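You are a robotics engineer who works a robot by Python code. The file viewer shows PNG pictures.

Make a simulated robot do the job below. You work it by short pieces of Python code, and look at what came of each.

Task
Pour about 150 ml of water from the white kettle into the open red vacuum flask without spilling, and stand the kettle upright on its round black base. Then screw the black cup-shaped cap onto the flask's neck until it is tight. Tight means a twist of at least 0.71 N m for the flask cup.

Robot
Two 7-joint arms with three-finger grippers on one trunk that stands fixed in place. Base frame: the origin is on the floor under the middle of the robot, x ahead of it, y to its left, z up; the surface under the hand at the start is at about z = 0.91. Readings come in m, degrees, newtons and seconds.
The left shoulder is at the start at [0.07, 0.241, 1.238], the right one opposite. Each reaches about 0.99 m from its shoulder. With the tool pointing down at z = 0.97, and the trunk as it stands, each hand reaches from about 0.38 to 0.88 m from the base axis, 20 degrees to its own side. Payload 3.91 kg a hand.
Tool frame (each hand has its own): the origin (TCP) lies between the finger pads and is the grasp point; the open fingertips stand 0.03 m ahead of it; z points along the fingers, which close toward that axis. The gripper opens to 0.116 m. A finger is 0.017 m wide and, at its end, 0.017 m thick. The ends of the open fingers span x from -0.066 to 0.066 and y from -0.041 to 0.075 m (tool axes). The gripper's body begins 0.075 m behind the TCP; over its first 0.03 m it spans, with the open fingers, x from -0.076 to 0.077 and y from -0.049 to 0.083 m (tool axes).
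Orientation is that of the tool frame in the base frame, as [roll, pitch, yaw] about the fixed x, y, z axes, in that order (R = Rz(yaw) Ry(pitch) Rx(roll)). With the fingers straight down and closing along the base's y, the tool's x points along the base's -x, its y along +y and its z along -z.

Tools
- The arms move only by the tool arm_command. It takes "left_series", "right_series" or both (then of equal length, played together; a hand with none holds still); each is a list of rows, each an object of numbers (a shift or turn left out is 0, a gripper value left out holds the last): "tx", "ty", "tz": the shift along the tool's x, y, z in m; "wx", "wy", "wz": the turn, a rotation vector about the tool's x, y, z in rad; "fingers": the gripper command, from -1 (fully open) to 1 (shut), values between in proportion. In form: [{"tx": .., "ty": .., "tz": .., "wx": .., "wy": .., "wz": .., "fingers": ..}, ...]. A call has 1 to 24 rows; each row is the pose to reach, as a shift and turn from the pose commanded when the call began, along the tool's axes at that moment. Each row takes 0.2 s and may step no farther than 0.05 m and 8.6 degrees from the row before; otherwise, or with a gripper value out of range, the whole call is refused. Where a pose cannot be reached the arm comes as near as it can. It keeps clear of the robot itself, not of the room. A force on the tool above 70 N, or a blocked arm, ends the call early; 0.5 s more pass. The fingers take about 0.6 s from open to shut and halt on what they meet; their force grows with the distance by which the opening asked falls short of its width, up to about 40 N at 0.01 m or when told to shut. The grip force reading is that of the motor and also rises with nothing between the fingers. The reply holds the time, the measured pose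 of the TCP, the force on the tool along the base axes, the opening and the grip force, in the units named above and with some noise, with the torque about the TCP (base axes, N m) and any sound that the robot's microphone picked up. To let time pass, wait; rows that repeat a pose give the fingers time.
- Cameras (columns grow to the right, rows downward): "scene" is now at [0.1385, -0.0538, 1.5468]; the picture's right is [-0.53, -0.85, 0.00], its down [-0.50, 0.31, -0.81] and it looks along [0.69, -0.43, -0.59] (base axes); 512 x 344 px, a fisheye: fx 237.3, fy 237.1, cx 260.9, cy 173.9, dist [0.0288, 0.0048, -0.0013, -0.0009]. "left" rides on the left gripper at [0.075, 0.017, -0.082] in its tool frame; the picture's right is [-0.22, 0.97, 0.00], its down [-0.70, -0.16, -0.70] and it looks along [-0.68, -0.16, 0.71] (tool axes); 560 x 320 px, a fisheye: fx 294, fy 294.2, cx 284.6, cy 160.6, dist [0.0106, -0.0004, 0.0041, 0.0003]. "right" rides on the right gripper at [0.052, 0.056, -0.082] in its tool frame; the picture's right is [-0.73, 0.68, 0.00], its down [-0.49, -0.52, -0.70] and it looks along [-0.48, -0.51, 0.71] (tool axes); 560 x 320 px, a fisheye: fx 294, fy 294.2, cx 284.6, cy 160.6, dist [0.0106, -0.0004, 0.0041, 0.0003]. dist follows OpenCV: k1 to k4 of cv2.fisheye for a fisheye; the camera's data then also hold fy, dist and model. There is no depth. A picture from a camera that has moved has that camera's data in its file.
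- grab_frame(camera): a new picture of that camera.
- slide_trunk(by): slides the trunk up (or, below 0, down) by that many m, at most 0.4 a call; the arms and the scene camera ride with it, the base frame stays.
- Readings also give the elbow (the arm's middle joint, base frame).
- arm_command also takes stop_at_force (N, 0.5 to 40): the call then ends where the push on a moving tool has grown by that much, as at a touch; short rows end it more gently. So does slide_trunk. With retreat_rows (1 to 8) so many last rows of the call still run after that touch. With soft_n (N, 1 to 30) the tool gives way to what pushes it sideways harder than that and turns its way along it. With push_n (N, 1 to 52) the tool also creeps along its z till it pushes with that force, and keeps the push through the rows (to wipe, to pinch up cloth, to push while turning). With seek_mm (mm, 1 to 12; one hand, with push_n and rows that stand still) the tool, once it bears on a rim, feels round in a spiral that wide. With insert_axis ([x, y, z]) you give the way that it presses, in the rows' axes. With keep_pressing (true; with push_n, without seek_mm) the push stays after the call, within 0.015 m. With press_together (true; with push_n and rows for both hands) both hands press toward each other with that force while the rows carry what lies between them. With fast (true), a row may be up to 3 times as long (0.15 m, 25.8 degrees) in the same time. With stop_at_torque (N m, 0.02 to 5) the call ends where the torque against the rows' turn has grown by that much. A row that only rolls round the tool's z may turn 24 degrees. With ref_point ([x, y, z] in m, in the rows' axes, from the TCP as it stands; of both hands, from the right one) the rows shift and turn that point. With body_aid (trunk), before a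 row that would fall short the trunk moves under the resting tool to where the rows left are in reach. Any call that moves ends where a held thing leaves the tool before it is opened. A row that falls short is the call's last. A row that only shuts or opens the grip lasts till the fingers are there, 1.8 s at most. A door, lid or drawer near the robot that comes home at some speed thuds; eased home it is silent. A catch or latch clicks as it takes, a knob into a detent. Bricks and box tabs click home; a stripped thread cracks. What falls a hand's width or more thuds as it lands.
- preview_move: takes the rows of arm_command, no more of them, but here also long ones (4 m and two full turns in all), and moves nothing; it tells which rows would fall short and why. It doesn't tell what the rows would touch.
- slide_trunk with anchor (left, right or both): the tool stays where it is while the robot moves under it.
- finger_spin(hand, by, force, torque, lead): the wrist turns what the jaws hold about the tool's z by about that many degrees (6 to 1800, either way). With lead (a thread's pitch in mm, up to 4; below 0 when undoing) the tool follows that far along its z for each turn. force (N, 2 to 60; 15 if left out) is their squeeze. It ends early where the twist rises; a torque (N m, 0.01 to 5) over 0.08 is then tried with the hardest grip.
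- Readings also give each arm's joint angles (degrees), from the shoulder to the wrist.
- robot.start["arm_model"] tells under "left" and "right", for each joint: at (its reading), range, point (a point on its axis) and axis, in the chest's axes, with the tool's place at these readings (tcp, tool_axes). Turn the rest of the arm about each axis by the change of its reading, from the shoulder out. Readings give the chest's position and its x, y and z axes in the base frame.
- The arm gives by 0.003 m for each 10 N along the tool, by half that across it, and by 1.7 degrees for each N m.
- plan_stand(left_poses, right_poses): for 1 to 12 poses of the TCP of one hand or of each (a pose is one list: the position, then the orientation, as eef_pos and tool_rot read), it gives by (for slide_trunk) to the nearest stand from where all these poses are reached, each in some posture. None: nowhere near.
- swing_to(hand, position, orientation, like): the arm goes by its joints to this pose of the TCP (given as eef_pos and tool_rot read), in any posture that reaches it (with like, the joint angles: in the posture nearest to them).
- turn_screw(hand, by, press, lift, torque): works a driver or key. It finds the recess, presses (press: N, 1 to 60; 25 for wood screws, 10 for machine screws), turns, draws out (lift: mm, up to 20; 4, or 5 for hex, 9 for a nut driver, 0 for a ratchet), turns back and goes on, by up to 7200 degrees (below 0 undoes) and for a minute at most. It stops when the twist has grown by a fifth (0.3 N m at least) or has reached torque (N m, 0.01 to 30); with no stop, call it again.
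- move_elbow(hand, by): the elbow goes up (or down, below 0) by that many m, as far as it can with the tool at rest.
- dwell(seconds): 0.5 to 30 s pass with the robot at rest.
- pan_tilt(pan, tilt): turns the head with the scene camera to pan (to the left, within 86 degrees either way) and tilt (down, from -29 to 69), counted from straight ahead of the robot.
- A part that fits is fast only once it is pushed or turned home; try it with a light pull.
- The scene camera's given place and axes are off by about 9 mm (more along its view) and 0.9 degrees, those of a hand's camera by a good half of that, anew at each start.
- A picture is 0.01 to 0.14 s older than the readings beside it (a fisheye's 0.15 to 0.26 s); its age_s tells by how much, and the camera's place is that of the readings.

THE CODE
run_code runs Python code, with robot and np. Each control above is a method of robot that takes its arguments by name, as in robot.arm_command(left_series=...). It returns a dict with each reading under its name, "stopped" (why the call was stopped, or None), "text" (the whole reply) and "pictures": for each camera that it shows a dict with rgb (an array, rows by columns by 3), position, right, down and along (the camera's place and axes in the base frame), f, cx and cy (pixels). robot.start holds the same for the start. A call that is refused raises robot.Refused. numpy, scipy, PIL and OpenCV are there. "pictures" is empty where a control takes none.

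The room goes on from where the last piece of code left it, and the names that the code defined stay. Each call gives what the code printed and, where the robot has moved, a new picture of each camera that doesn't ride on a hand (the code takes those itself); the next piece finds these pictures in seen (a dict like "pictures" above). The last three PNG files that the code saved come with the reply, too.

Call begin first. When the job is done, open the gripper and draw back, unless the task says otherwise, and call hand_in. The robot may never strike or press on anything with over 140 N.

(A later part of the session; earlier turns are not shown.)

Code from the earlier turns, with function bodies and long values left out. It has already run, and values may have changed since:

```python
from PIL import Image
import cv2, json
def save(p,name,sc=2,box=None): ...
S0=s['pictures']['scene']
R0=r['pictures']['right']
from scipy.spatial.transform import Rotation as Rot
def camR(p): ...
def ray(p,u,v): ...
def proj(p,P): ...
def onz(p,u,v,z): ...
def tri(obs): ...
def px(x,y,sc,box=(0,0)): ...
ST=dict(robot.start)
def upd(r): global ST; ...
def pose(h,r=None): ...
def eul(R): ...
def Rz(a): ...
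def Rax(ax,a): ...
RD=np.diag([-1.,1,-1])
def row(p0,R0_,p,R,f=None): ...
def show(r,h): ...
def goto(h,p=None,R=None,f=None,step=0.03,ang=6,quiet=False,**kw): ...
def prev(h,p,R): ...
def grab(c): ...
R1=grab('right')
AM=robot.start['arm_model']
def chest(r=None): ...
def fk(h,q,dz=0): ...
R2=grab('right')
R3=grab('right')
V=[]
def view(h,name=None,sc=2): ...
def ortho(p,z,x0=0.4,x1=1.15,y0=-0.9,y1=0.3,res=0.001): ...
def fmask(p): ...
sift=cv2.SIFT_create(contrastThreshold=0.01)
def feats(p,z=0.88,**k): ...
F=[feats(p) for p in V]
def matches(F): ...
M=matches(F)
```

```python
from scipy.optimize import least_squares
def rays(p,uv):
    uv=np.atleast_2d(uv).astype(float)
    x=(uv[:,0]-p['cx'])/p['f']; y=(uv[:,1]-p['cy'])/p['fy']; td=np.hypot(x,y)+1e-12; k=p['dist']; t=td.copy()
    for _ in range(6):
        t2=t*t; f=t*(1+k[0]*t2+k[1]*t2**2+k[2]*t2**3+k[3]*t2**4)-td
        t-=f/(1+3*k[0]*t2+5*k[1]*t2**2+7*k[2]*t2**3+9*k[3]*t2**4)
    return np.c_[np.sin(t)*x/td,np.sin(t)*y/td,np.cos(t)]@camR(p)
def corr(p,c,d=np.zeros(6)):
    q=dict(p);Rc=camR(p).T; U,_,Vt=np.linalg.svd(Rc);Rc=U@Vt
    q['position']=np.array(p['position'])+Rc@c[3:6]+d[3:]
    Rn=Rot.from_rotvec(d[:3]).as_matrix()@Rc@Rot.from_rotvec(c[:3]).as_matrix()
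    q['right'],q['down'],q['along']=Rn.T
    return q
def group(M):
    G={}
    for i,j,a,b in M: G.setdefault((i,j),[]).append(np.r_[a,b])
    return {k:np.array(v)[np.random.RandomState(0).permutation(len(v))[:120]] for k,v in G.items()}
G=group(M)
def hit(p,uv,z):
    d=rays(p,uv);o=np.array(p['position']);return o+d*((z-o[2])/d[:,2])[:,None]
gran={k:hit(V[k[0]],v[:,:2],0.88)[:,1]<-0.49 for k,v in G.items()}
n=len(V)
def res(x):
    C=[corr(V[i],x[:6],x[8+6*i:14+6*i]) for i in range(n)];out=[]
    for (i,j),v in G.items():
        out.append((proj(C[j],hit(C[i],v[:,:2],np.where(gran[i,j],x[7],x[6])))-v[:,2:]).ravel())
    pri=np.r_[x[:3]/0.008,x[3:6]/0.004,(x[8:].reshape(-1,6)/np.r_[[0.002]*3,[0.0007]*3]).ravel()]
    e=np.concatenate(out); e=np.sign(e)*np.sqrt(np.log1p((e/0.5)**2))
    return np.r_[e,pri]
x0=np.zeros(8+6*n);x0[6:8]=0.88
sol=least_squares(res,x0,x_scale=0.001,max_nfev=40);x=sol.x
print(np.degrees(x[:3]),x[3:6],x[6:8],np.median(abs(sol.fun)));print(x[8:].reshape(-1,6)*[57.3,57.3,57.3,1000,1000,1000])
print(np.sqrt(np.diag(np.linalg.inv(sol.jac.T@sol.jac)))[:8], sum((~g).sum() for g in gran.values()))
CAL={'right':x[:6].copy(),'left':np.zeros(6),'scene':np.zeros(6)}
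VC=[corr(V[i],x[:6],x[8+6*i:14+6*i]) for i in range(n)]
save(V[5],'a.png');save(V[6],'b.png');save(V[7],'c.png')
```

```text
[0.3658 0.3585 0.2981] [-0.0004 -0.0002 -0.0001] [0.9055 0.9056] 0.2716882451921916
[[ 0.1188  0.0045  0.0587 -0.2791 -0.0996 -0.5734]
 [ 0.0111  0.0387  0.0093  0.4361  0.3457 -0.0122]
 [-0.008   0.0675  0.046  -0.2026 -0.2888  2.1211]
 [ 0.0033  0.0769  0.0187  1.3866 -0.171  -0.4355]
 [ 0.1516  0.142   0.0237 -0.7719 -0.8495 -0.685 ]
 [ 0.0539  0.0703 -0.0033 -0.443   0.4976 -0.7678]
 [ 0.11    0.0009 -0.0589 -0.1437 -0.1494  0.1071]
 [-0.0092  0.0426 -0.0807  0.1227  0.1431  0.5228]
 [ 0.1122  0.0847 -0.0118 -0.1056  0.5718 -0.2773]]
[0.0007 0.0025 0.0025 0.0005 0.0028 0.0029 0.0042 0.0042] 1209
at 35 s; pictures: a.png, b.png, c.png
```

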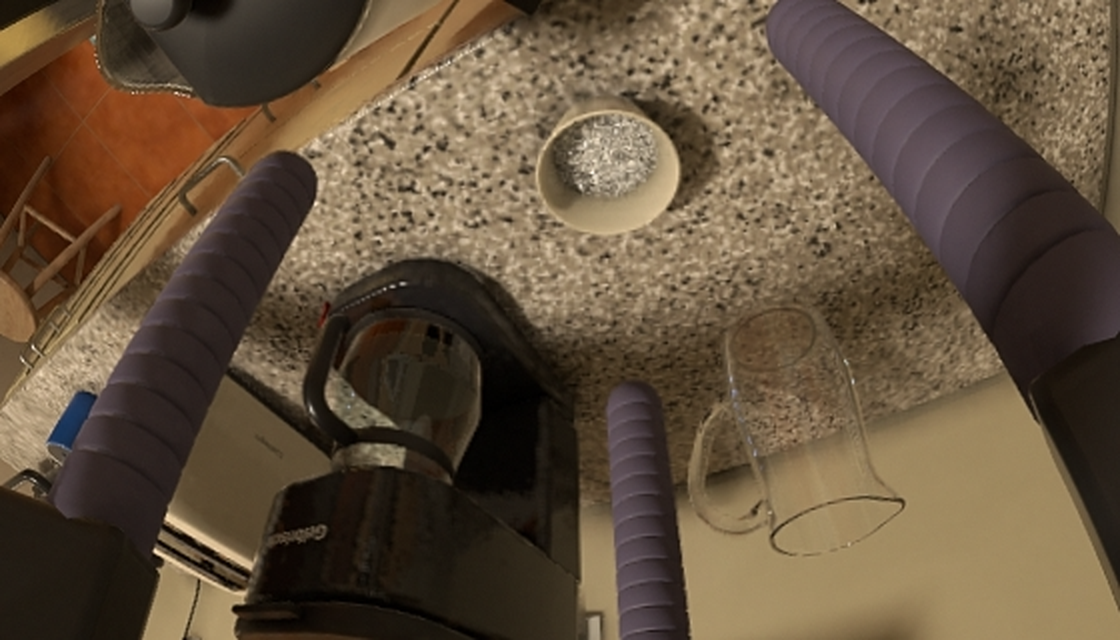

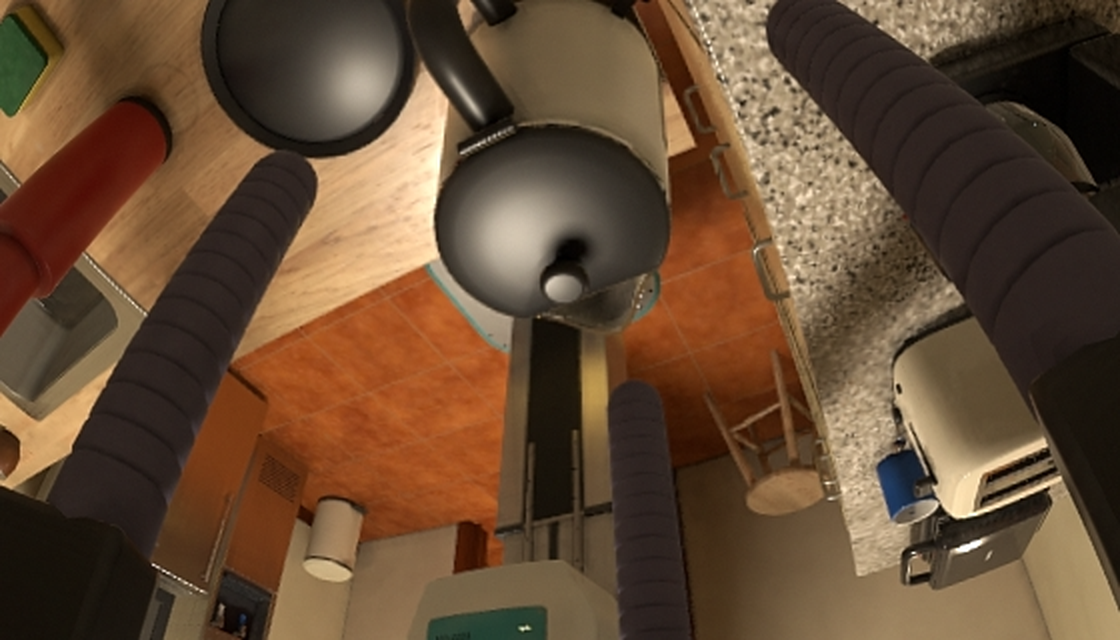

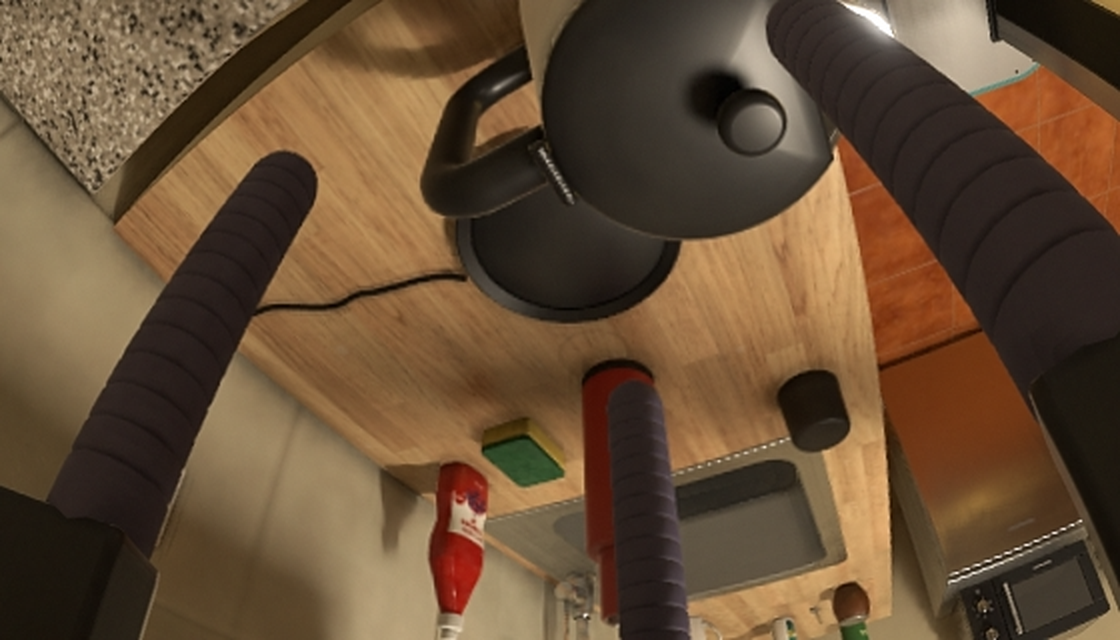

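```python
from PIL import ImageDraw
def overlay(p,sets,name,sc=2.5,box=None):
    im=Image.fromarray(p['rgb']); b=box or (0,0,im.width,im.height); im=im.crop(b); im=im.resize((int(im.width*sc),int(im.height*sc)),Image.LANCZOS); d=ImageDraw.Draw(im)
    for k,S in enumerate(sets):
        col=['#00ff00','#00ffff','#ffff00','#ff00ff','#ff8000','#ffffff'][k%6]
        for u,v in proj(p,S):
            X=(u-b[0]+.5)*sc-.5;Y=(v-b[1]+.5)*sc-.5;d.ellipse([X-1,Y-1,X+1,Y+1],fill=col)
    if name: im.save(name)
    return im
def circ(c,r,n=60,R=np.eye(3)):
    t=np.linspace(0,2*np.pi,n,endpoint=False);return np.array(c)+(np.c_[r*np.cos(t),r*np.sin(t),0*t])@R.T
def sph(p,c,r):
    d=np.array(c)-p['position'];D=np.linalg.norm(d);d/=D;a=np.cross(d,[0.1,0.2,1]);a/=np.linalg.norm(a);b=np.cross(d,a)
    return circ(c-d*r*r/D,r*np.sqrt(1-r*r/D/D),24,np.c_[a,b,d])
p=corr(V[5],CAL['right']);tp,tR=V[5]['tool']
print(tR.T@(np.array(V[5]['position'])-tp))
overlay(p,[sph(p,tp+tR@[0.0665*np.cos(a),0.0665*np.sin(a),0.0215],0.0085) for a in np.radians([90,210,330])],'a.png')
C1=corr(R1,CAL['right']);C2=corr(R2,CAL['right'])
P2=lambda x,y:px(x,y,2);P25=lambda x,y:px(x,y,2.5)
print('knob',tri([(VC[3],*P2(518,438)),(VC[4],*P2(357,394)),(VC[6],*P2(564,284)),(VC[7],*P2(752,122)),(VC[0],*P25(80,297)),(C1,*P25(731,372))]))
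print('lever',tri([(VC[3],*P2(537,38)),(VC[4],*P2(597,72))]))
print('spout',tri([(VC[4],*P2(388,436)),(C2,*P25(186,216)),(C1,*P25(624,262)),(VC[6],*P2(613,332)),(VC[5],*P2(103,80))]))
print('hinge',tri([(VC[1],*P2(457,35)),(VC[4],*P2(352,204)),(VC[6],*P2(487,141)),(VC[7],*P2(555,172))]))
print('captop',tri([(VC[3],*P2(304,493)),(VC[7],*P2(821,430))]))
print('flaskmouth',tri([(VC[1],*P2(1034,478)),(S0,*px(429,523,3))]))
save(V[2],'b.png');save(V[8],'c.png')
```

```text
[ 0.0538  0.0554 -0.083 ]
knob (array([ 0.6049, -0.3682,  1.1281]), [[-0.2, 0.9], [-0.0, -0.4], [-0.7, -0.4], [-0.6, 0.3], [0.0, -0.1], [-1.3, -0.0]])
lever (array([ 0.6722, -0.4649,  0.9215]), [[0.2, 0.4], [0.3, -0.4]])
spout (array([ 0.538 , -0.3677,  1.102 ]), [[-2.2, -0.9], [0.7, 3.0], [-1.8, -1.4], [1.0, 0.3], [0.0, -1.0]])
hinge (array([ 0.679 , -0.3679,  1.105 ]), [[-0.7, -1.8], [-0.6, 1.2], [-0.8, -1.5], [-0.0, 0.6]])
captop (array([0.6072, 0.1135, 0.9567]), [[0.2, -0.2], [-0.1, 0.3]])
flaskmouth (array([ 0.7922, -0.0387,  1.1611]), [[-0.1, -6.1], [-0.8, -2.1]])
at 35 s; pictures: a.png, b.png, c.png
```

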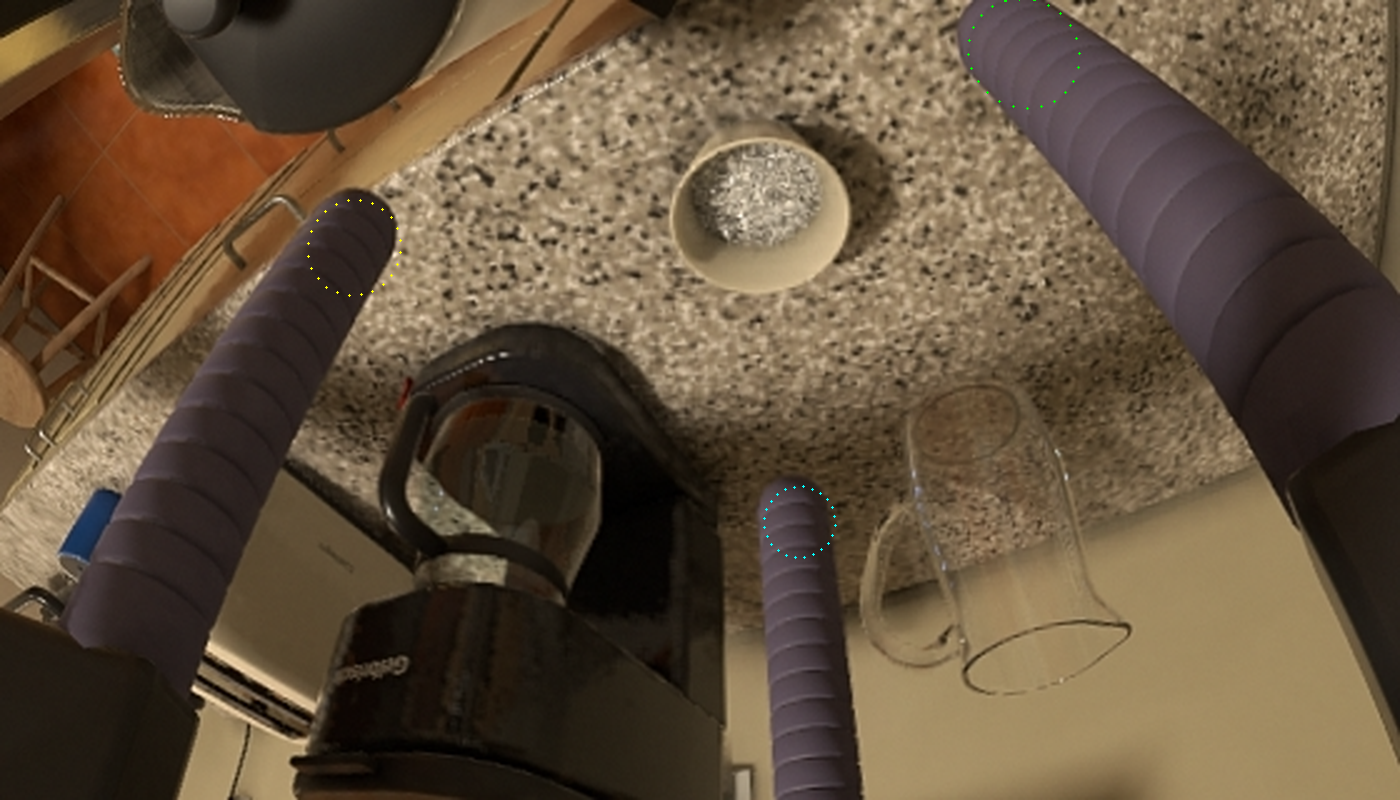

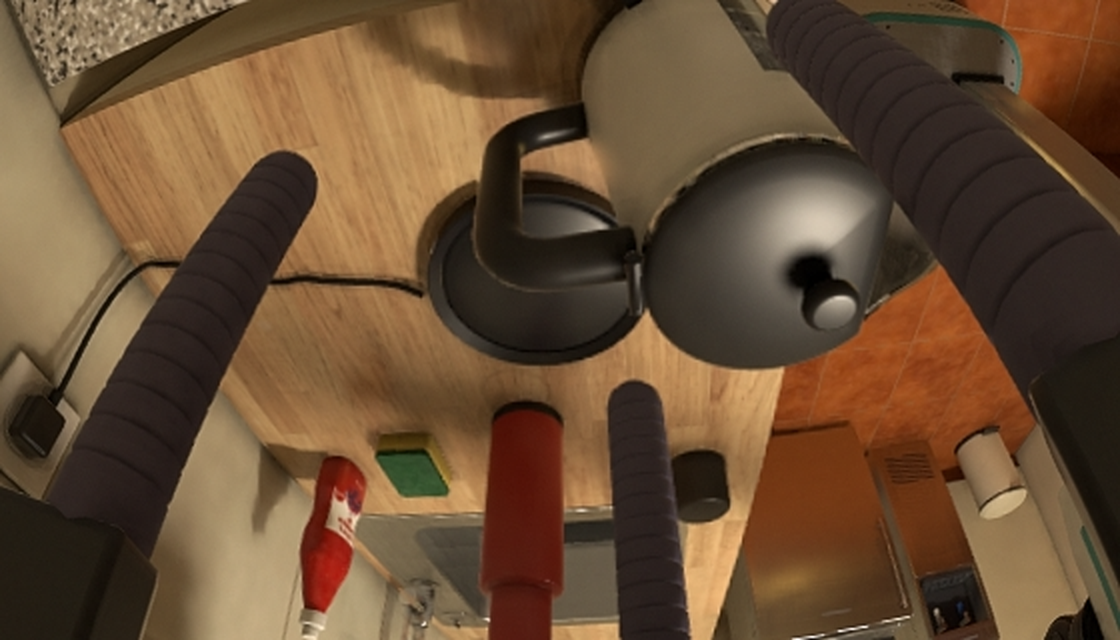

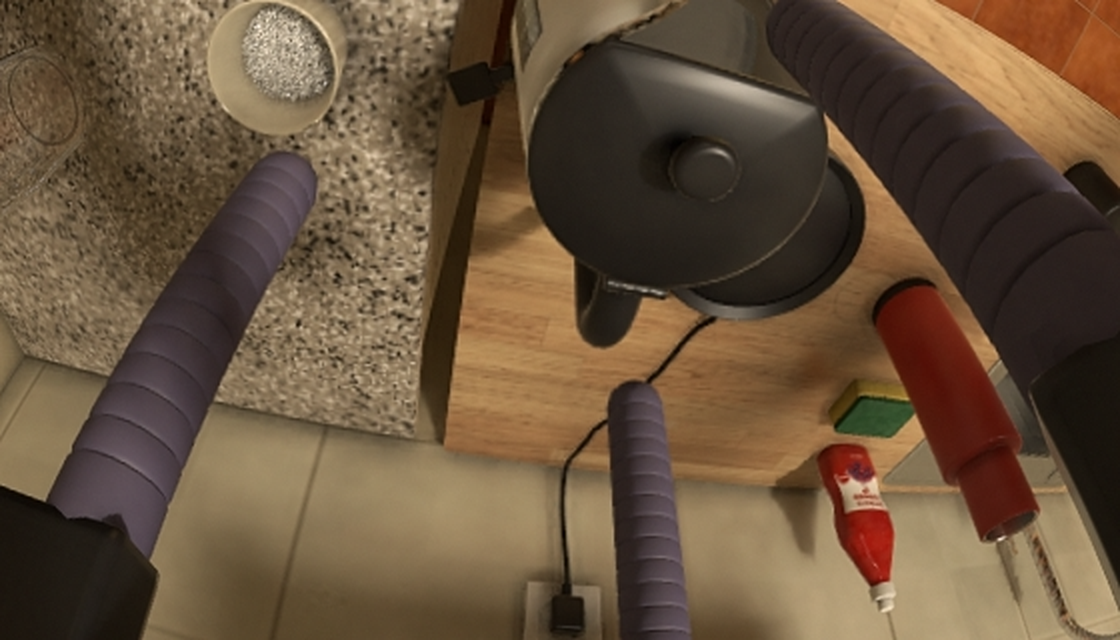

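```python
def rect(p,O,ex,ey,w,h,res=0.0004,grid=0.02,lab=None):
    O=np.array(O,float);ex=np.array(ex,float);ey=np.array(ey,float)
    a=np.arange(0,w,res);b=np.arange(0,h,res);A,B=np.meshgrid(a,b)
    P=O+A[...,None]*ex+B[...,None]*ey;uv=proj(p,P.reshape(-1,3)).astype(np.float32).reshape(*A.shape,2)
    im=cv2.remap(p['rgb'],uv[...,0],uv[...,1],cv2.INTER_CUBIC)
    im=(255*(im/255.)**0.7).astype(np.uint8)
    im=Image.fromarray(im);d=ImageDraw.Draw(im,'RGBA');i=np.argmax(abs(ex));j=np.argmax(abs(ey))
    for t in np.arange(0,w,grid): d.line([t/res,0,t/res,im.height],fill=(0,255,255,70));d.text((t/res+2,0),'%.2f'%(O+t*ex)[i],fill=(255,255,0))
    for t in np.arange(0,h,grid): d.line([0,t/res,im.width,t/res],fill=(0,255,255,70));d.text((0,t/res+1),'%.2f'%(O+t*ey)[j],fill=(255,255,0))
    return im
def mont(ims,name,cols=None):
    cols=cols or len(ims);w=max(i.width for i in ims);h=max(i.height for i in ims);rows=-(-len(ims)//cols)
    o=Image.new('RGB',(w*cols,h*rows))
    for k,i in enumerate(ims): o.paste(i,(w*(k%cols),h*(k//cols)))
    o.save(name)
mont([rect(p,[0.50,-0.368,1.16],[1,0,0],[0,0,-1],0.30,0.26,0.0005) for p in (VC[2],VC[3],VC[0],C2)],'a.png',2)
mont([rect(p,[0.90,0.2,0.906],[0,-1,0],[-1,0,0],0.8,0.5,0.001,0.05) for p in (VC[2],VC[7],C1,VC[8])],'b.png',2)
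```

```text
at 35 s; pictures: a.png, b.png
```

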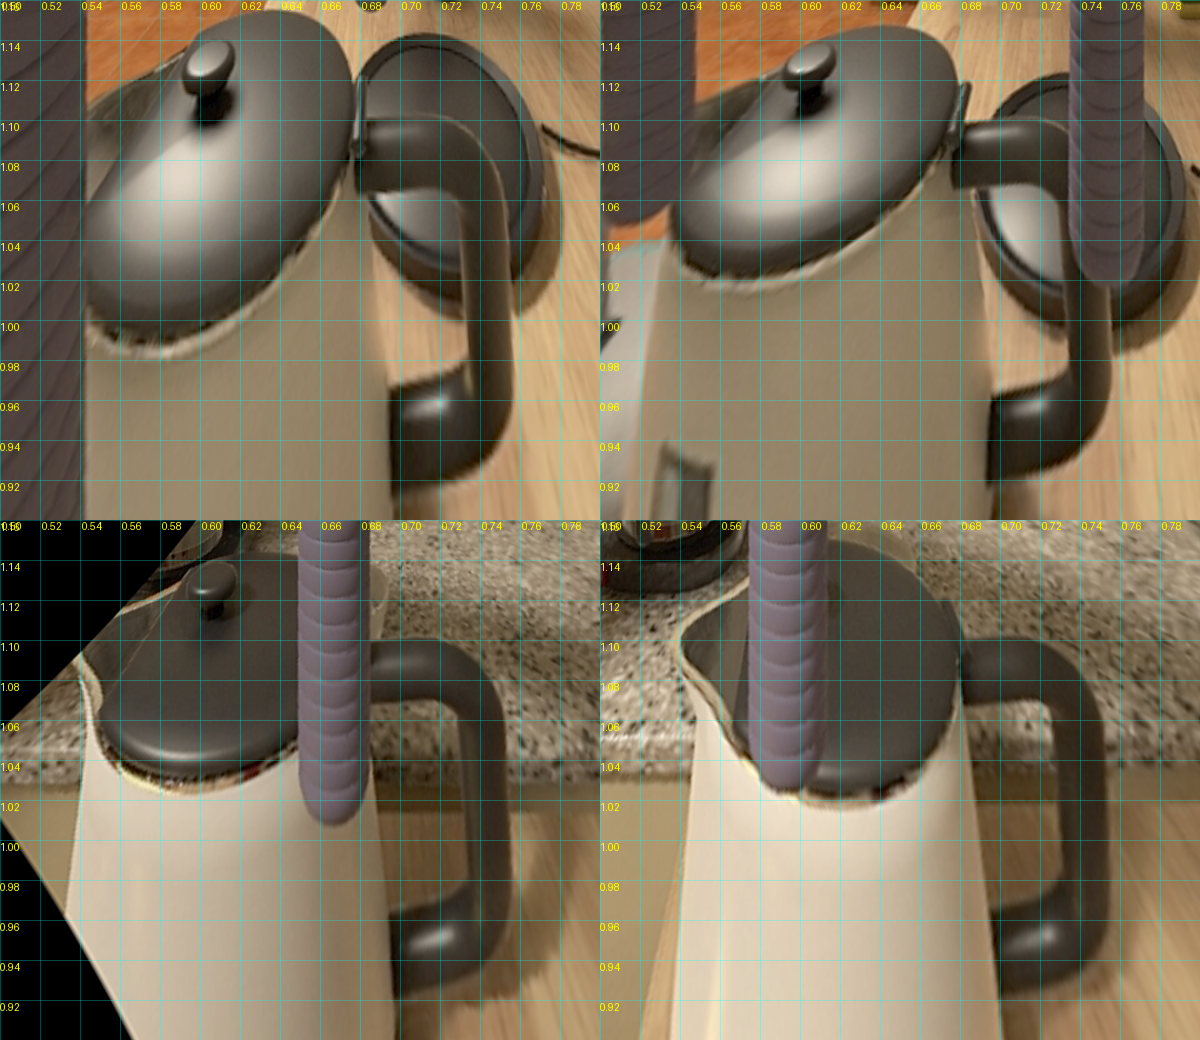

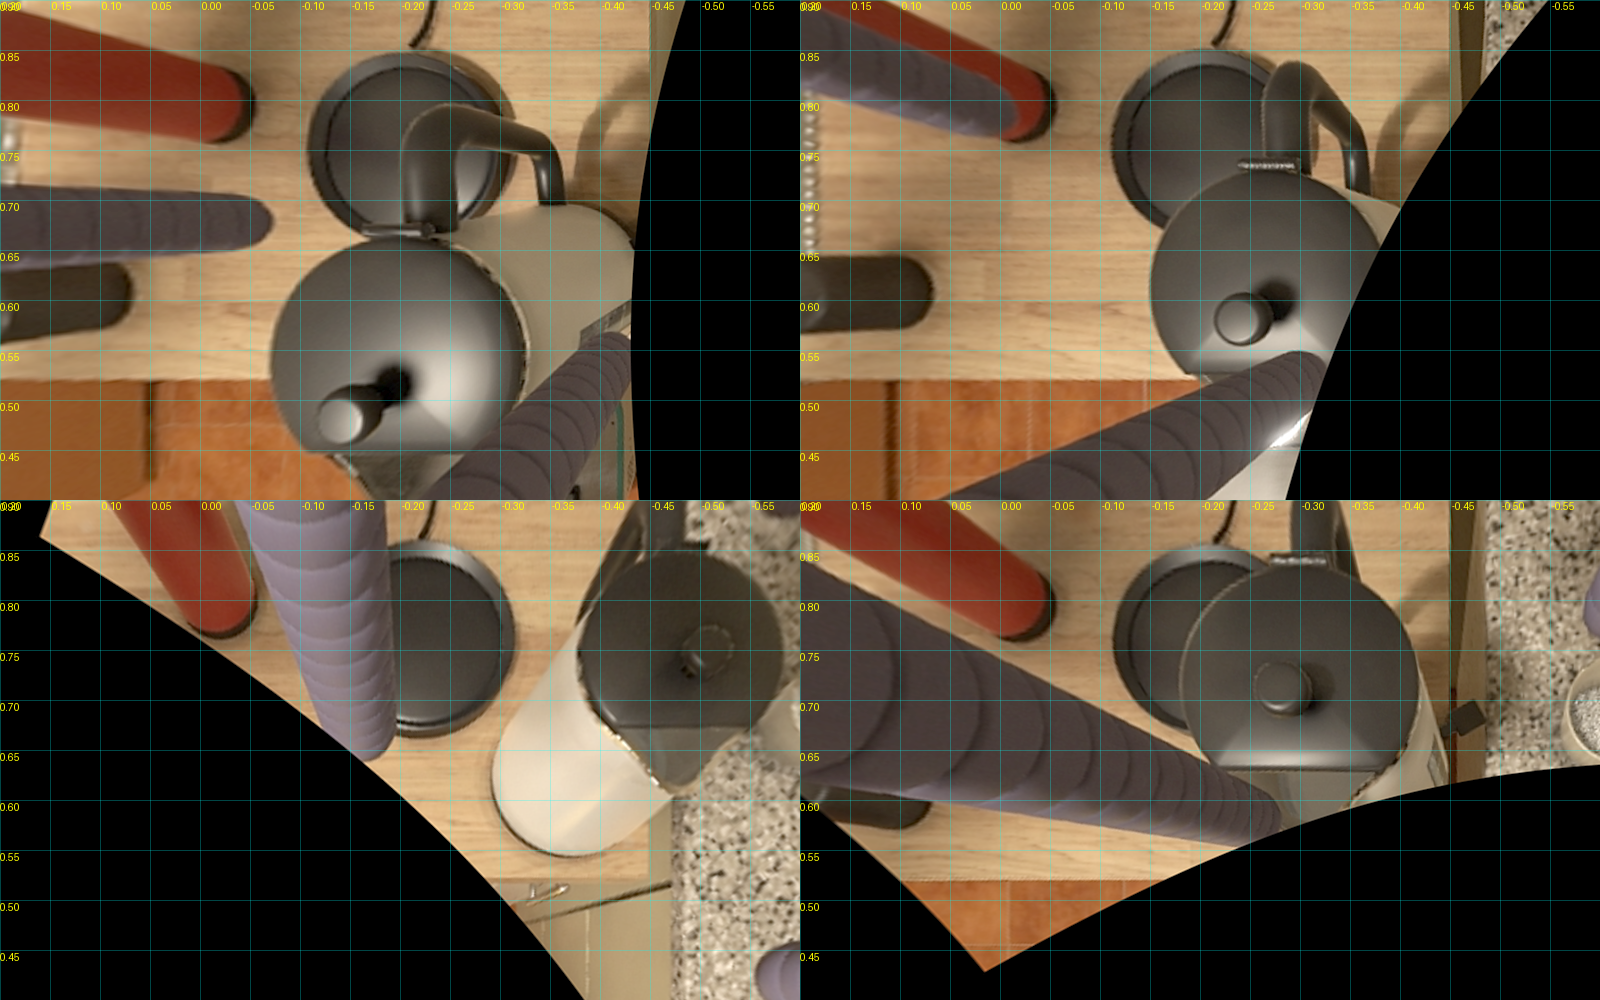

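```python
def fw(w): return float(np.clip(1-2*w/0.116,-1,1))
def grip(h,f,n=1):
    r=upd(robot.arm_command(**{h+'_series':[dict(fingers=float(f))]*n})); show(r,h); return r
def cv(h):
    p=view(h); q=corr(p,CAL[h]); return q
goto('right',[0.744,-0.368,1.21],Rz(150)@RD,f=fw(0.056))
goto('right',[0.744,-0.368,1.145],Rz(150)@RD)
A1=cv('right')
KX,KY=0.618,-0.368
hb=np.array([[0.744,-0.368,z] for z in np.linspace(0.965,1.07,20)]+[[x,-0.368,1.087] for x in np.linspace(0.68,0.725,10)])
overlay(A1,[hb,circ([KX,KY,1.10],0.061),circ([KX,KY,0.912],0.078)],'a.png')
for nme,(x_,y_) in dict(cof=(1100,712),cofL=(1032,655),bowl=(927,605)).items(): print(nme,onz(S0,*px(x_,y_,3),0.906))
```

```text
right t 38.1 pos [0.7458, -0.3694, 1.211] rot [180.0, 0.3, -30.1] F [-0.1, 0.0, 0.5] M [-0.01, -0.02, -0.01] w 0.0562 0.0 q [114.7, 36.3, 72.4, 52.4, 63.8, 124.4, 1.2] elb [0.3597, -0.4342, 1.3642]  
  >> right joints allow a turn about the tool's z of: [180.0, -170.0]
right t 39.1 pos [0.7433, -0.3673, 1.1438] rot [179.9, -0.3, -29.8] F [0.5, -0.6, 0.0] M [0.02, -0.01, 0.06] w 0.0562 0.0 q [109.1, 40.3, 75.0, 59.7, 64.3, 116.6, 8.8] elb [0.363, -0.4544, 1.3286]  
  >> right joints allow a turn about the tool's z of: [170.0, -180.0]
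cof [ 0.3596 -0.6421  0.906 ]
cofL [ 0.4772 -0.6423  0.906 ]
bowl [ 0.6261 -0.5908  0.906 ]
at 40 s; pictures: scene, a.png
```

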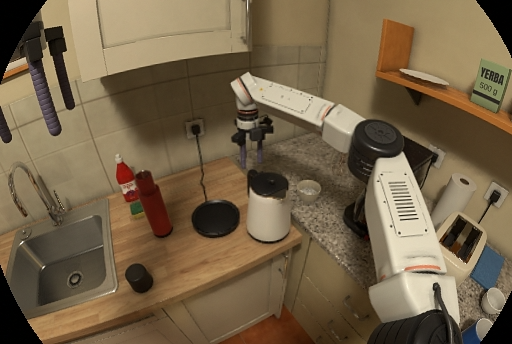

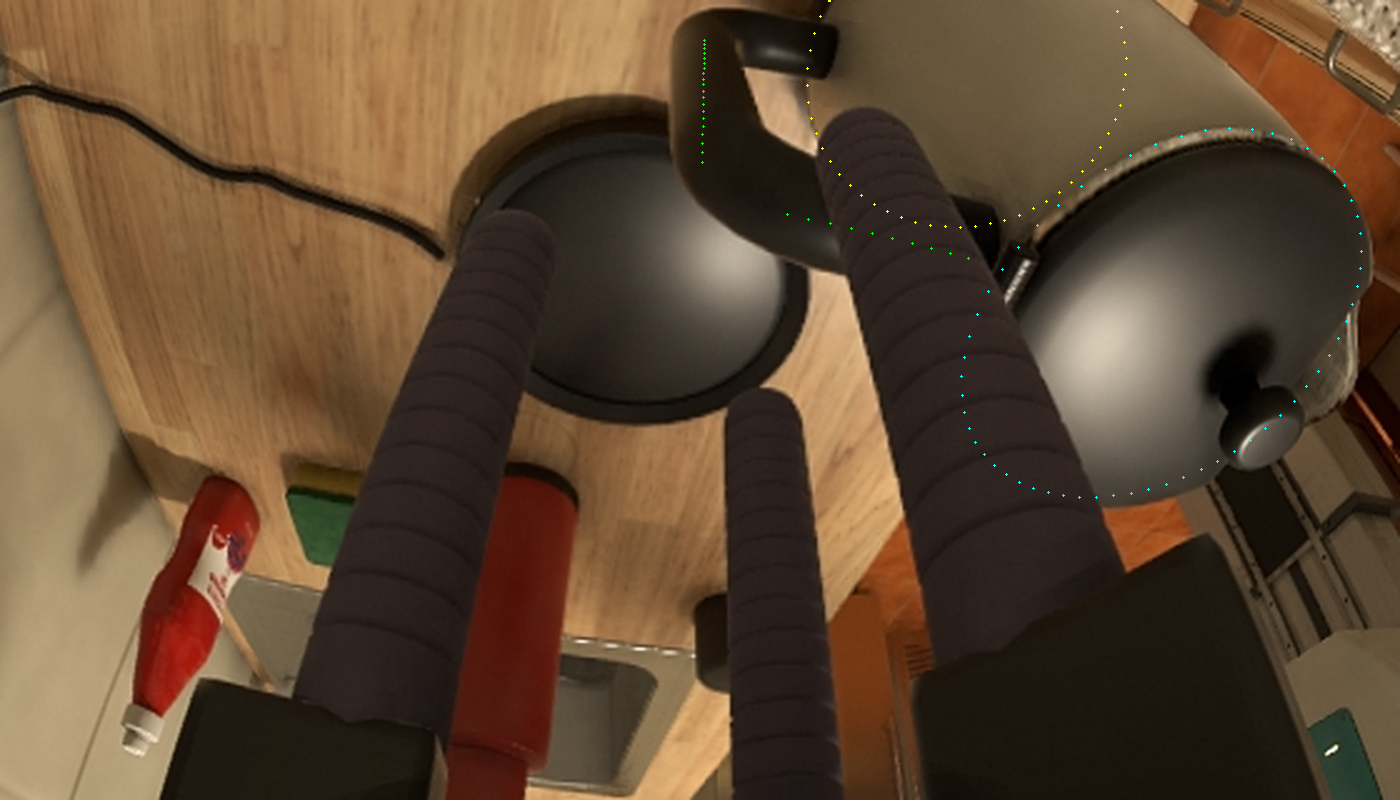

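```python
for i in range(3):
    r=upd(robot.dwell(seconds=3)); show(r,'right')
goto('right',[0.7435,-0.368,1.05],Rz(150)@RD,stop_at_force=4)
A2=cv('right');overlay(A2,[hb],'a.png')
r=upd(robot.dwell(seconds=3)); show(r,'right')
```

```text
right t 42.6 pos [0.7432, -0.3673, 1.1443] rot [179.9, -0.3, -29.8] F [-0.5, -0.3, 0.5] M [0.0, 0.03, -0.01] w 0.0562 0.0 q [109.1, 40.3, 75.0, 59.7, 64.4, 116.7, 8.7] elb [0.3605, -0.4573, 1.3285]  
right t 45.6 pos [0.7432, -0.3674, 1.1443] rot [179.9, -0.3, -29.8] F [0.9, 0.3, 0.2] M [0.0, 0.02, -0.01] w 0.0562 0.1 q [109.1, 40.3, 75.0, 59.7, 64.4, 116.7, 8.7] elb [0.3605, -0.4573, 1.3285]  
right t 48.6 pos [0.7432, -0.3673, 1.1443] rot [179.9, -0.3, -29.8] F [0.6, -0.4, 0.8] M [-0.02, 0.02, -0.03] w 0.0562 0.1 q [109.1, 40.3, 75.0, 59.7, 64.4, 116.7, 8.7] elb [0.3605, -0.4573, 1.3285]  
right t 52.9 pos [0.7436, -0.368, 1.0511] rot [-180.0, -0.1, -30.2] F [0.4, 0.3, -0.2] M [0.01, 0.01, 0.01] w 0.0562 0.0 q [100.6, 42.7, 76.9, 63.6, 65.4, 106.8, 16.1] elb [0.3593, -0.4659, 1.2827]  
  >> right joints allow a turn about the tool's z of: [160.0, -190.0]
right t 56.4 pos [0.7436, -0.3679, 1.0511] rot [-180.0, -0.1, -30.2] F [0.2, -0.2, 0.0] M [-0.01, -0.04, -0.03] w 0.0562 0.1 q [100.6, 42.7, 76.9, 63.6, 65.4, 106.8, 16.1] elb [0.3593, -0.4659, 1.2827]
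at 56 s; pictures: scene, a.png
```

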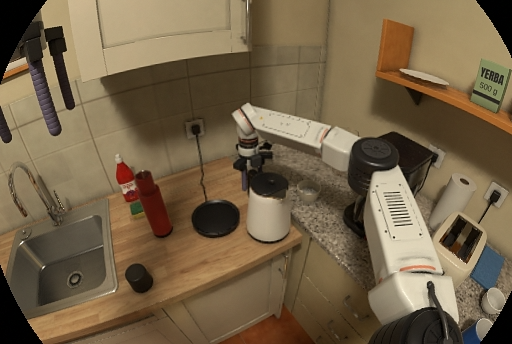

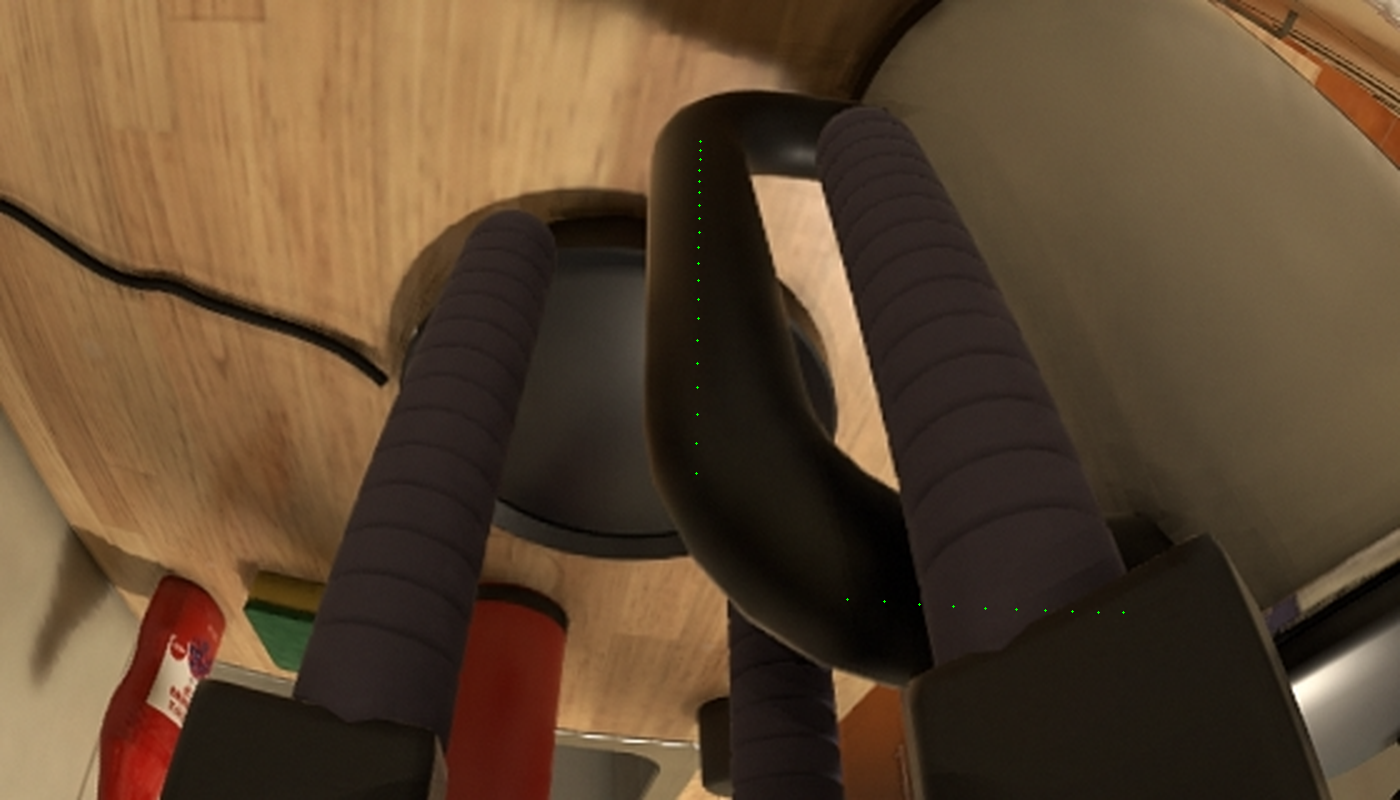

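```python
r=upd(robot.dwell(seconds=3)); print(r['text'])
grip('right',fw(0.04)); grip('right',fw(0.03)); grip('right',1)
r=upd(robot.dwell(seconds=2)); print(r['text'])
A3=cv('right');overlay(A3,[hb],'a.png')
```

```text
time_s: 59.4
left_eef_pos: [0.5073, 0.0878, 1.4954]
left_tool_rot: [179.9, 0.0, 180.0]
left_contact_force: [0.7, 0.4, -0.5]
left_mean force: [-0.1, -0.14, 0.0]
left_moment: [-0.01, 0.02, 0.01]
left_grip_width: 0.116
left_gripper_force: 0.1
left_joint angles: [165.8, 8.9, 38.8, 68.3, 32.7, -133.1, 81.5]
left_elbow: [0.1852, 0.2758, 1.5891]
right_eef_pos: [0.7436, -0.3679, 1.0511]
right_tool_rot: [-180.0, -0.1, -30.2]
right_contact_force: [0.2, 1.0, 0.3]
right_mean force: [-0.18, 0.0, 0.09]
right_moment: [-0.01, -0.01, 0.06]
right_grip_width: 0.0562
right_gripper_force: 0.1
right_joint angles: [100.6, 42.7, 76.9, 63.6, 65.4, 106.8, 16.1]
right_elbow: [0.3593, -0.4659, 1.2827]
trunk travel left (down, up): [-0.775, 0.065]
chest position: [0.0055, -0.0017, 1.2371]
chest axes: [[1.0, 0.0, -0.0042], [0.0, 1.0, 0.0012], [0.0042, -0.0012, 1.0]]
head pan, tilt: [-32.3, 35.6]
right t 59.9 pos [0.7433, -0.3679, 1.0506] rot [-180.0, 0.0, -30.2] F [-0.6, 0.3, 0.1] M [0.01, -0.04, -0.01] w 0.0395 0.0 q [100.6, 42.7, 76.9, 63.6, 65.5, 106.8, 16.1] elb [0.3574, -0.4705, 1.2851]  
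  >> right joints allow a turn about the tool's z of: [160.0, -190.0]
right t 60.5 pos [0.7431, -0.368, 1.0507] rot [-180.0, 0.0, -30.2] F [-0.2, -0.3, -1.0] M [0.01, -0.01, -0.02] w 0.0301 1.8 q [100.6, 42.7, 76.9, 63.6, 65.5, 106.9, 16.0] elb [0.3574, -0.4705, 1.2851]  
  >> right joints allow a turn about the tool's z of: [160.0, -190.0]
right t 61.1 pos [0.7426, -0.3682, 1.0507] rot [-179.9, 0.1, -30.2] F [-0.2, -0.7, 0.9] M [-0.02, -0.03, -0.01] w 0.0295 37.4 q [100.6, 42.7, 76.9, 63.6, 65.6, 106.9, 16.1] elb [0.3574, -0.4705, 1.2851]  
  >> right joints allow a turn about the tool's z of: [160.0, -190.0]
time_s: 63.1
left_eef_pos: [0.5075, 0.0878, 1.4954]
left_tool_rot: [179.9, 0.0, 180.0]
left_contact_force: [0.4, -1.2, 0.0]
left_mean force: [-0.1, -0.08, 0.0]
left_moment: [-0.03, 0.02, -0.01]
left_grip_width: 0.116
left_gripper_force: 0.1
left_joint angles: [165.9, 8.9, 38.7, 68.3, 32.7, -133.1, 81.5]
left_elbow: [0.1852, 0.2758, 1.5891]
right_eef_pos: [0.743, -0.3681, 1.0507]
right_tool_rot: [-179.9, 0.1, -30.2]
right_contact_force: [-0.4, 0.1, 0.5]
right_mean force: [-0.44, -0.13, 0.0]
right_moment: [-0.01, -0.06, -0.02]
right_grip_width: 0.0295
right_gripper_force: 37.2
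right_joint angles: [100.6, 42.7, 76.9, 63.5, 65.6, 106.9, 16.0]
right_elbow: [0.3574, -0.4705, 1.2851]
trunk travel left (down, up): [-0.775, 0.065]
chest position: [0.0058, -0.0019, 1.2371]
chest axes: [[1.0, 0.0, -0.0044], [0.0, 1.0, 0.0013], [0.0044, -0.0013, 1.0]]
head pan, tilt: [-32.3, 35.6]
at 64 s; pictures: scene, a.png
```

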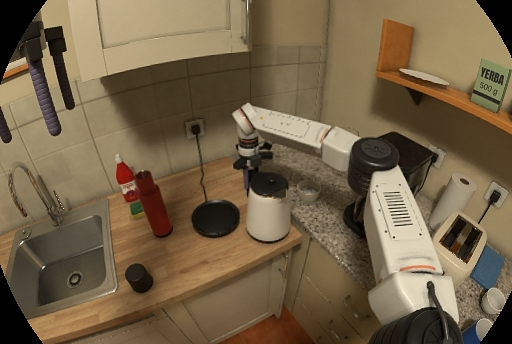

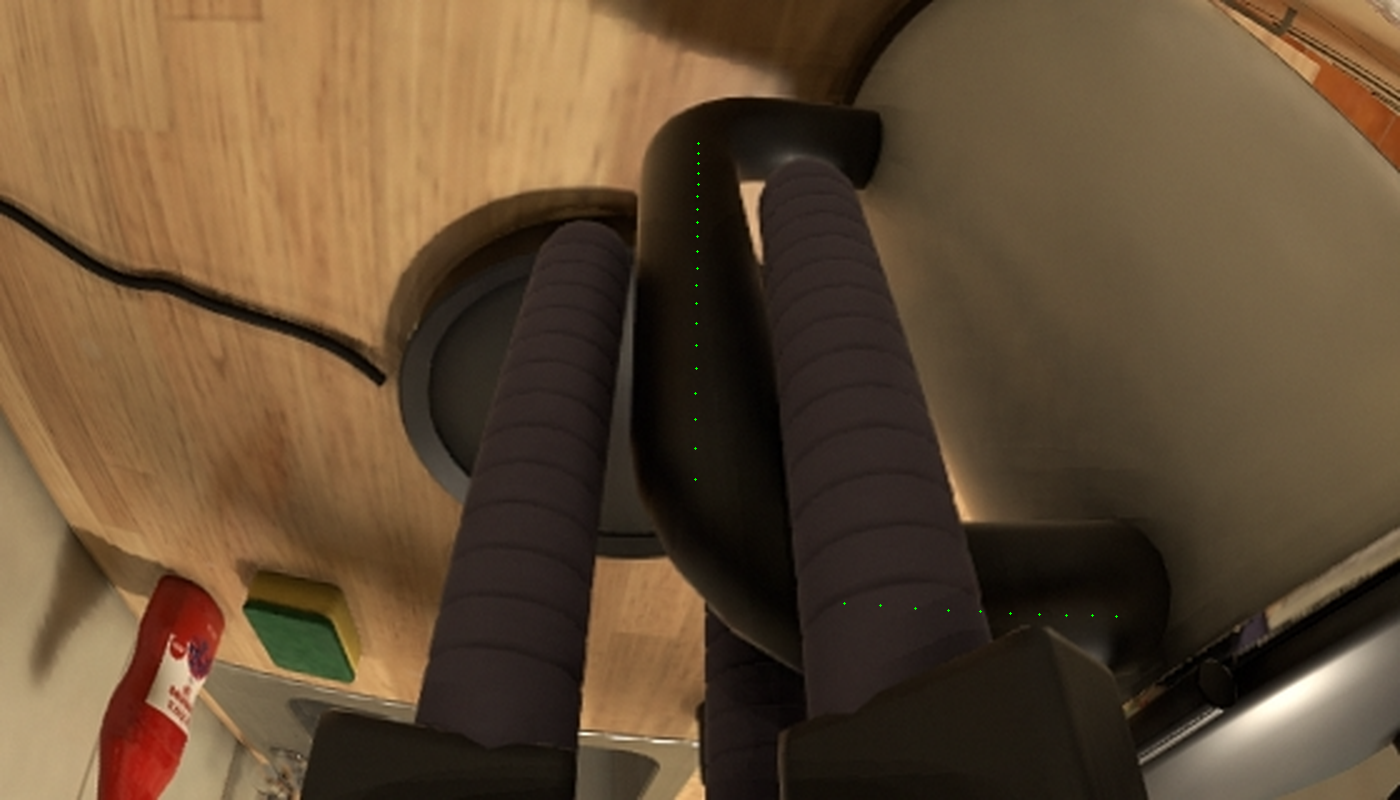

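```python
def rel(h,dp=(0,0,0),dR=np.eye(3),n=1,hold=0,about=None,quiet=False,**kw):
    p0,R0_=pose(h); w=Rot.from_matrix(dR).as_rotvec(); dp=np.array(dp,float); c=p0 if about is None else np.array(about,float)
    def W(i):
        Ri=Rot.from_rotvec(w*i/n).as_matrix(); return c+Ri@(p0-c)+dp*i/n, Ri@R0_
    for a in range(0,n,20):
        rows=[row(*W(a),*W(i)) for i in range(a+1,min(n,a+20)+1)]
        if a+20>=n: rows+=[rows[-1]]*min(hold,24-len(rows))
        r=upd(robot.arm_command(**{h+'_series':rows},**kw))
        if r['stopped']: break
    if not quiet or r['stopped']: brief(r,h)
    return r
def brief(r,h):
    print(h,'t',r['time_s'],r[h+'_eef_pos'],r[h+'_tool_rot'],'F',r.get(h+'_mean force',r[h+'_contact_force']),'M',r[h+'_moment'],'w',r[h+'_grip_width'],r[h+'_gripper_force'],r['stopped'] or '')
    for l in r['text'].split('\n'):
        k=l.split(':')[0]
        if not(k.startswith('left') or k.startswith('right') or k.startswith('chest') or k in('time_s','head pan, tilt','trunk travel left (down, up)')): print('  >>',l)
for i in range(4):
    r=rel('right',[0,0,0.004],n=2,hold=5)
    if r['stopped']: break
A4=cv('right');save(A4,'a.png',2.5)
save(grab('scene'),'s.png',6,(200,130,340,260))
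```

```text
right t 65.1 [0.743, -0.37, 1.0515] [-179.7, 0.0, -30.3] F [-1.44, 0.36, -6.61] M [0.01, -0.22, -0.06] w 0.0295 37.3 
right t 66.6 [0.7426, -0.3695, 1.0571] [-179.7, 0.1, -30.3] F [-1.28, 0.05, -8.45] M [0.03, -0.22, 0.0] w 0.0295 37.5 
right t 68.1 [0.7443, -0.3689, 1.0594] [-179.1, -0.8, -30.1] F [-0.69, -0.17, -10.25] M [0.02, -0.73, -0.04] w 0.0295 37.2 
right t 69.6 [0.7447, -0.3682, 1.0619] [-178.8, -1.6, -30.2] F [0.06, -0.04, -12.94] M [0.0, -1.27, 0.02] w 0.0295 37.5
at 70 s; pictures: scene, a.png, s.png
```

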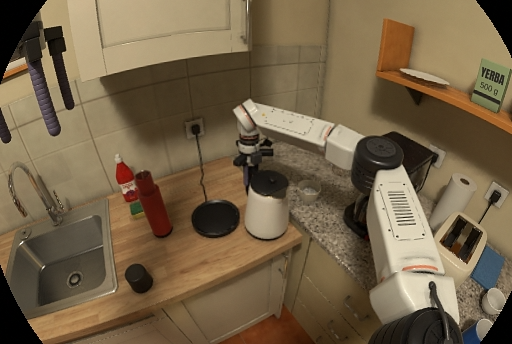

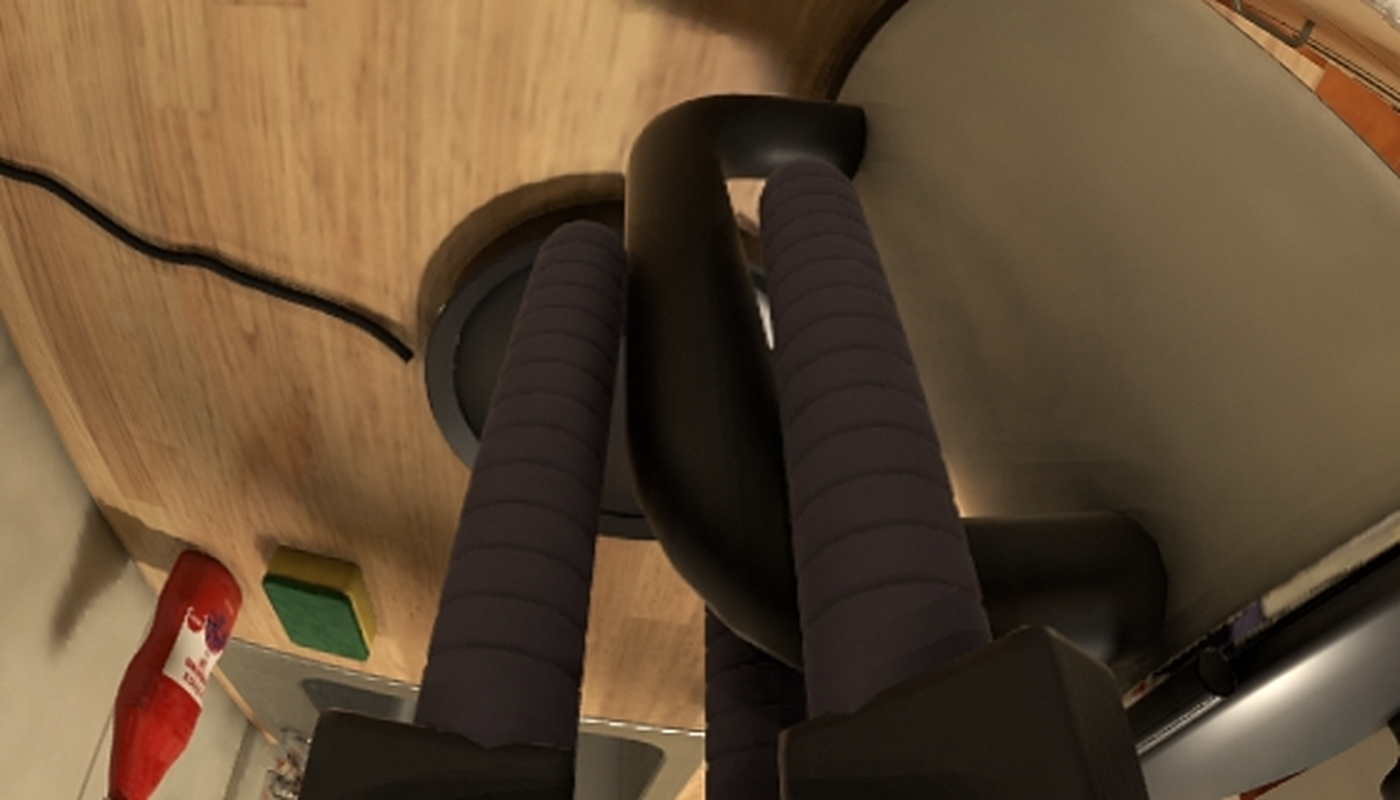

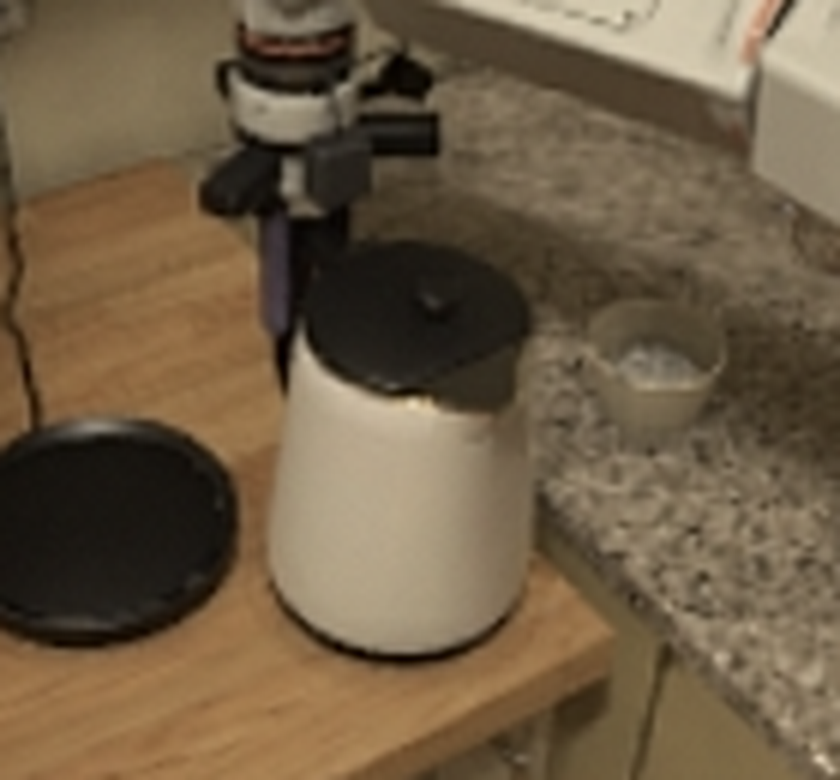

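```python
for i in range(4):
    r=rel('right',[0,0,0.0],Rax([0,1,0],1.2),n=3,hold=5)
    if r['stopped']: break
A5=cv('right');save(A5,'a.png',2.5)
save(grab('scene'),'s.png',6,(200,130,340,260))
```

```text
right t 71.8 [0.7453, -0.3693, 1.0628] [-178.9, -0.7, -30.2] F [0.02, 0.01, -13.68] M [0.02, -1.36, -0.01] w 0.0295 38.1 
right t 73.5 [0.7451, -0.3691, 1.0631] [-179.7, -0.1, -30.1] F [0.01, 0.13, -13.76] M [0.05, -1.4, -0.05] w 0.0295 38.1 
right t 75.2 [0.7447, -0.3675, 1.0623] [179.8, 0.9, -30.1] F [0.31, 0.21, -13.81] M [0.02, -1.39, 0.01] w 0.0299 38.9 
right t 76.9 [0.7426, -0.3674, 1.0652] [177.9, 4.1, -30.3] F [0.31, 0.01, 0.1] M [0.05, -0.12, -0.15] w 0.0299 36.0
at 77 s; pictures: scene, a.png, s.png
```

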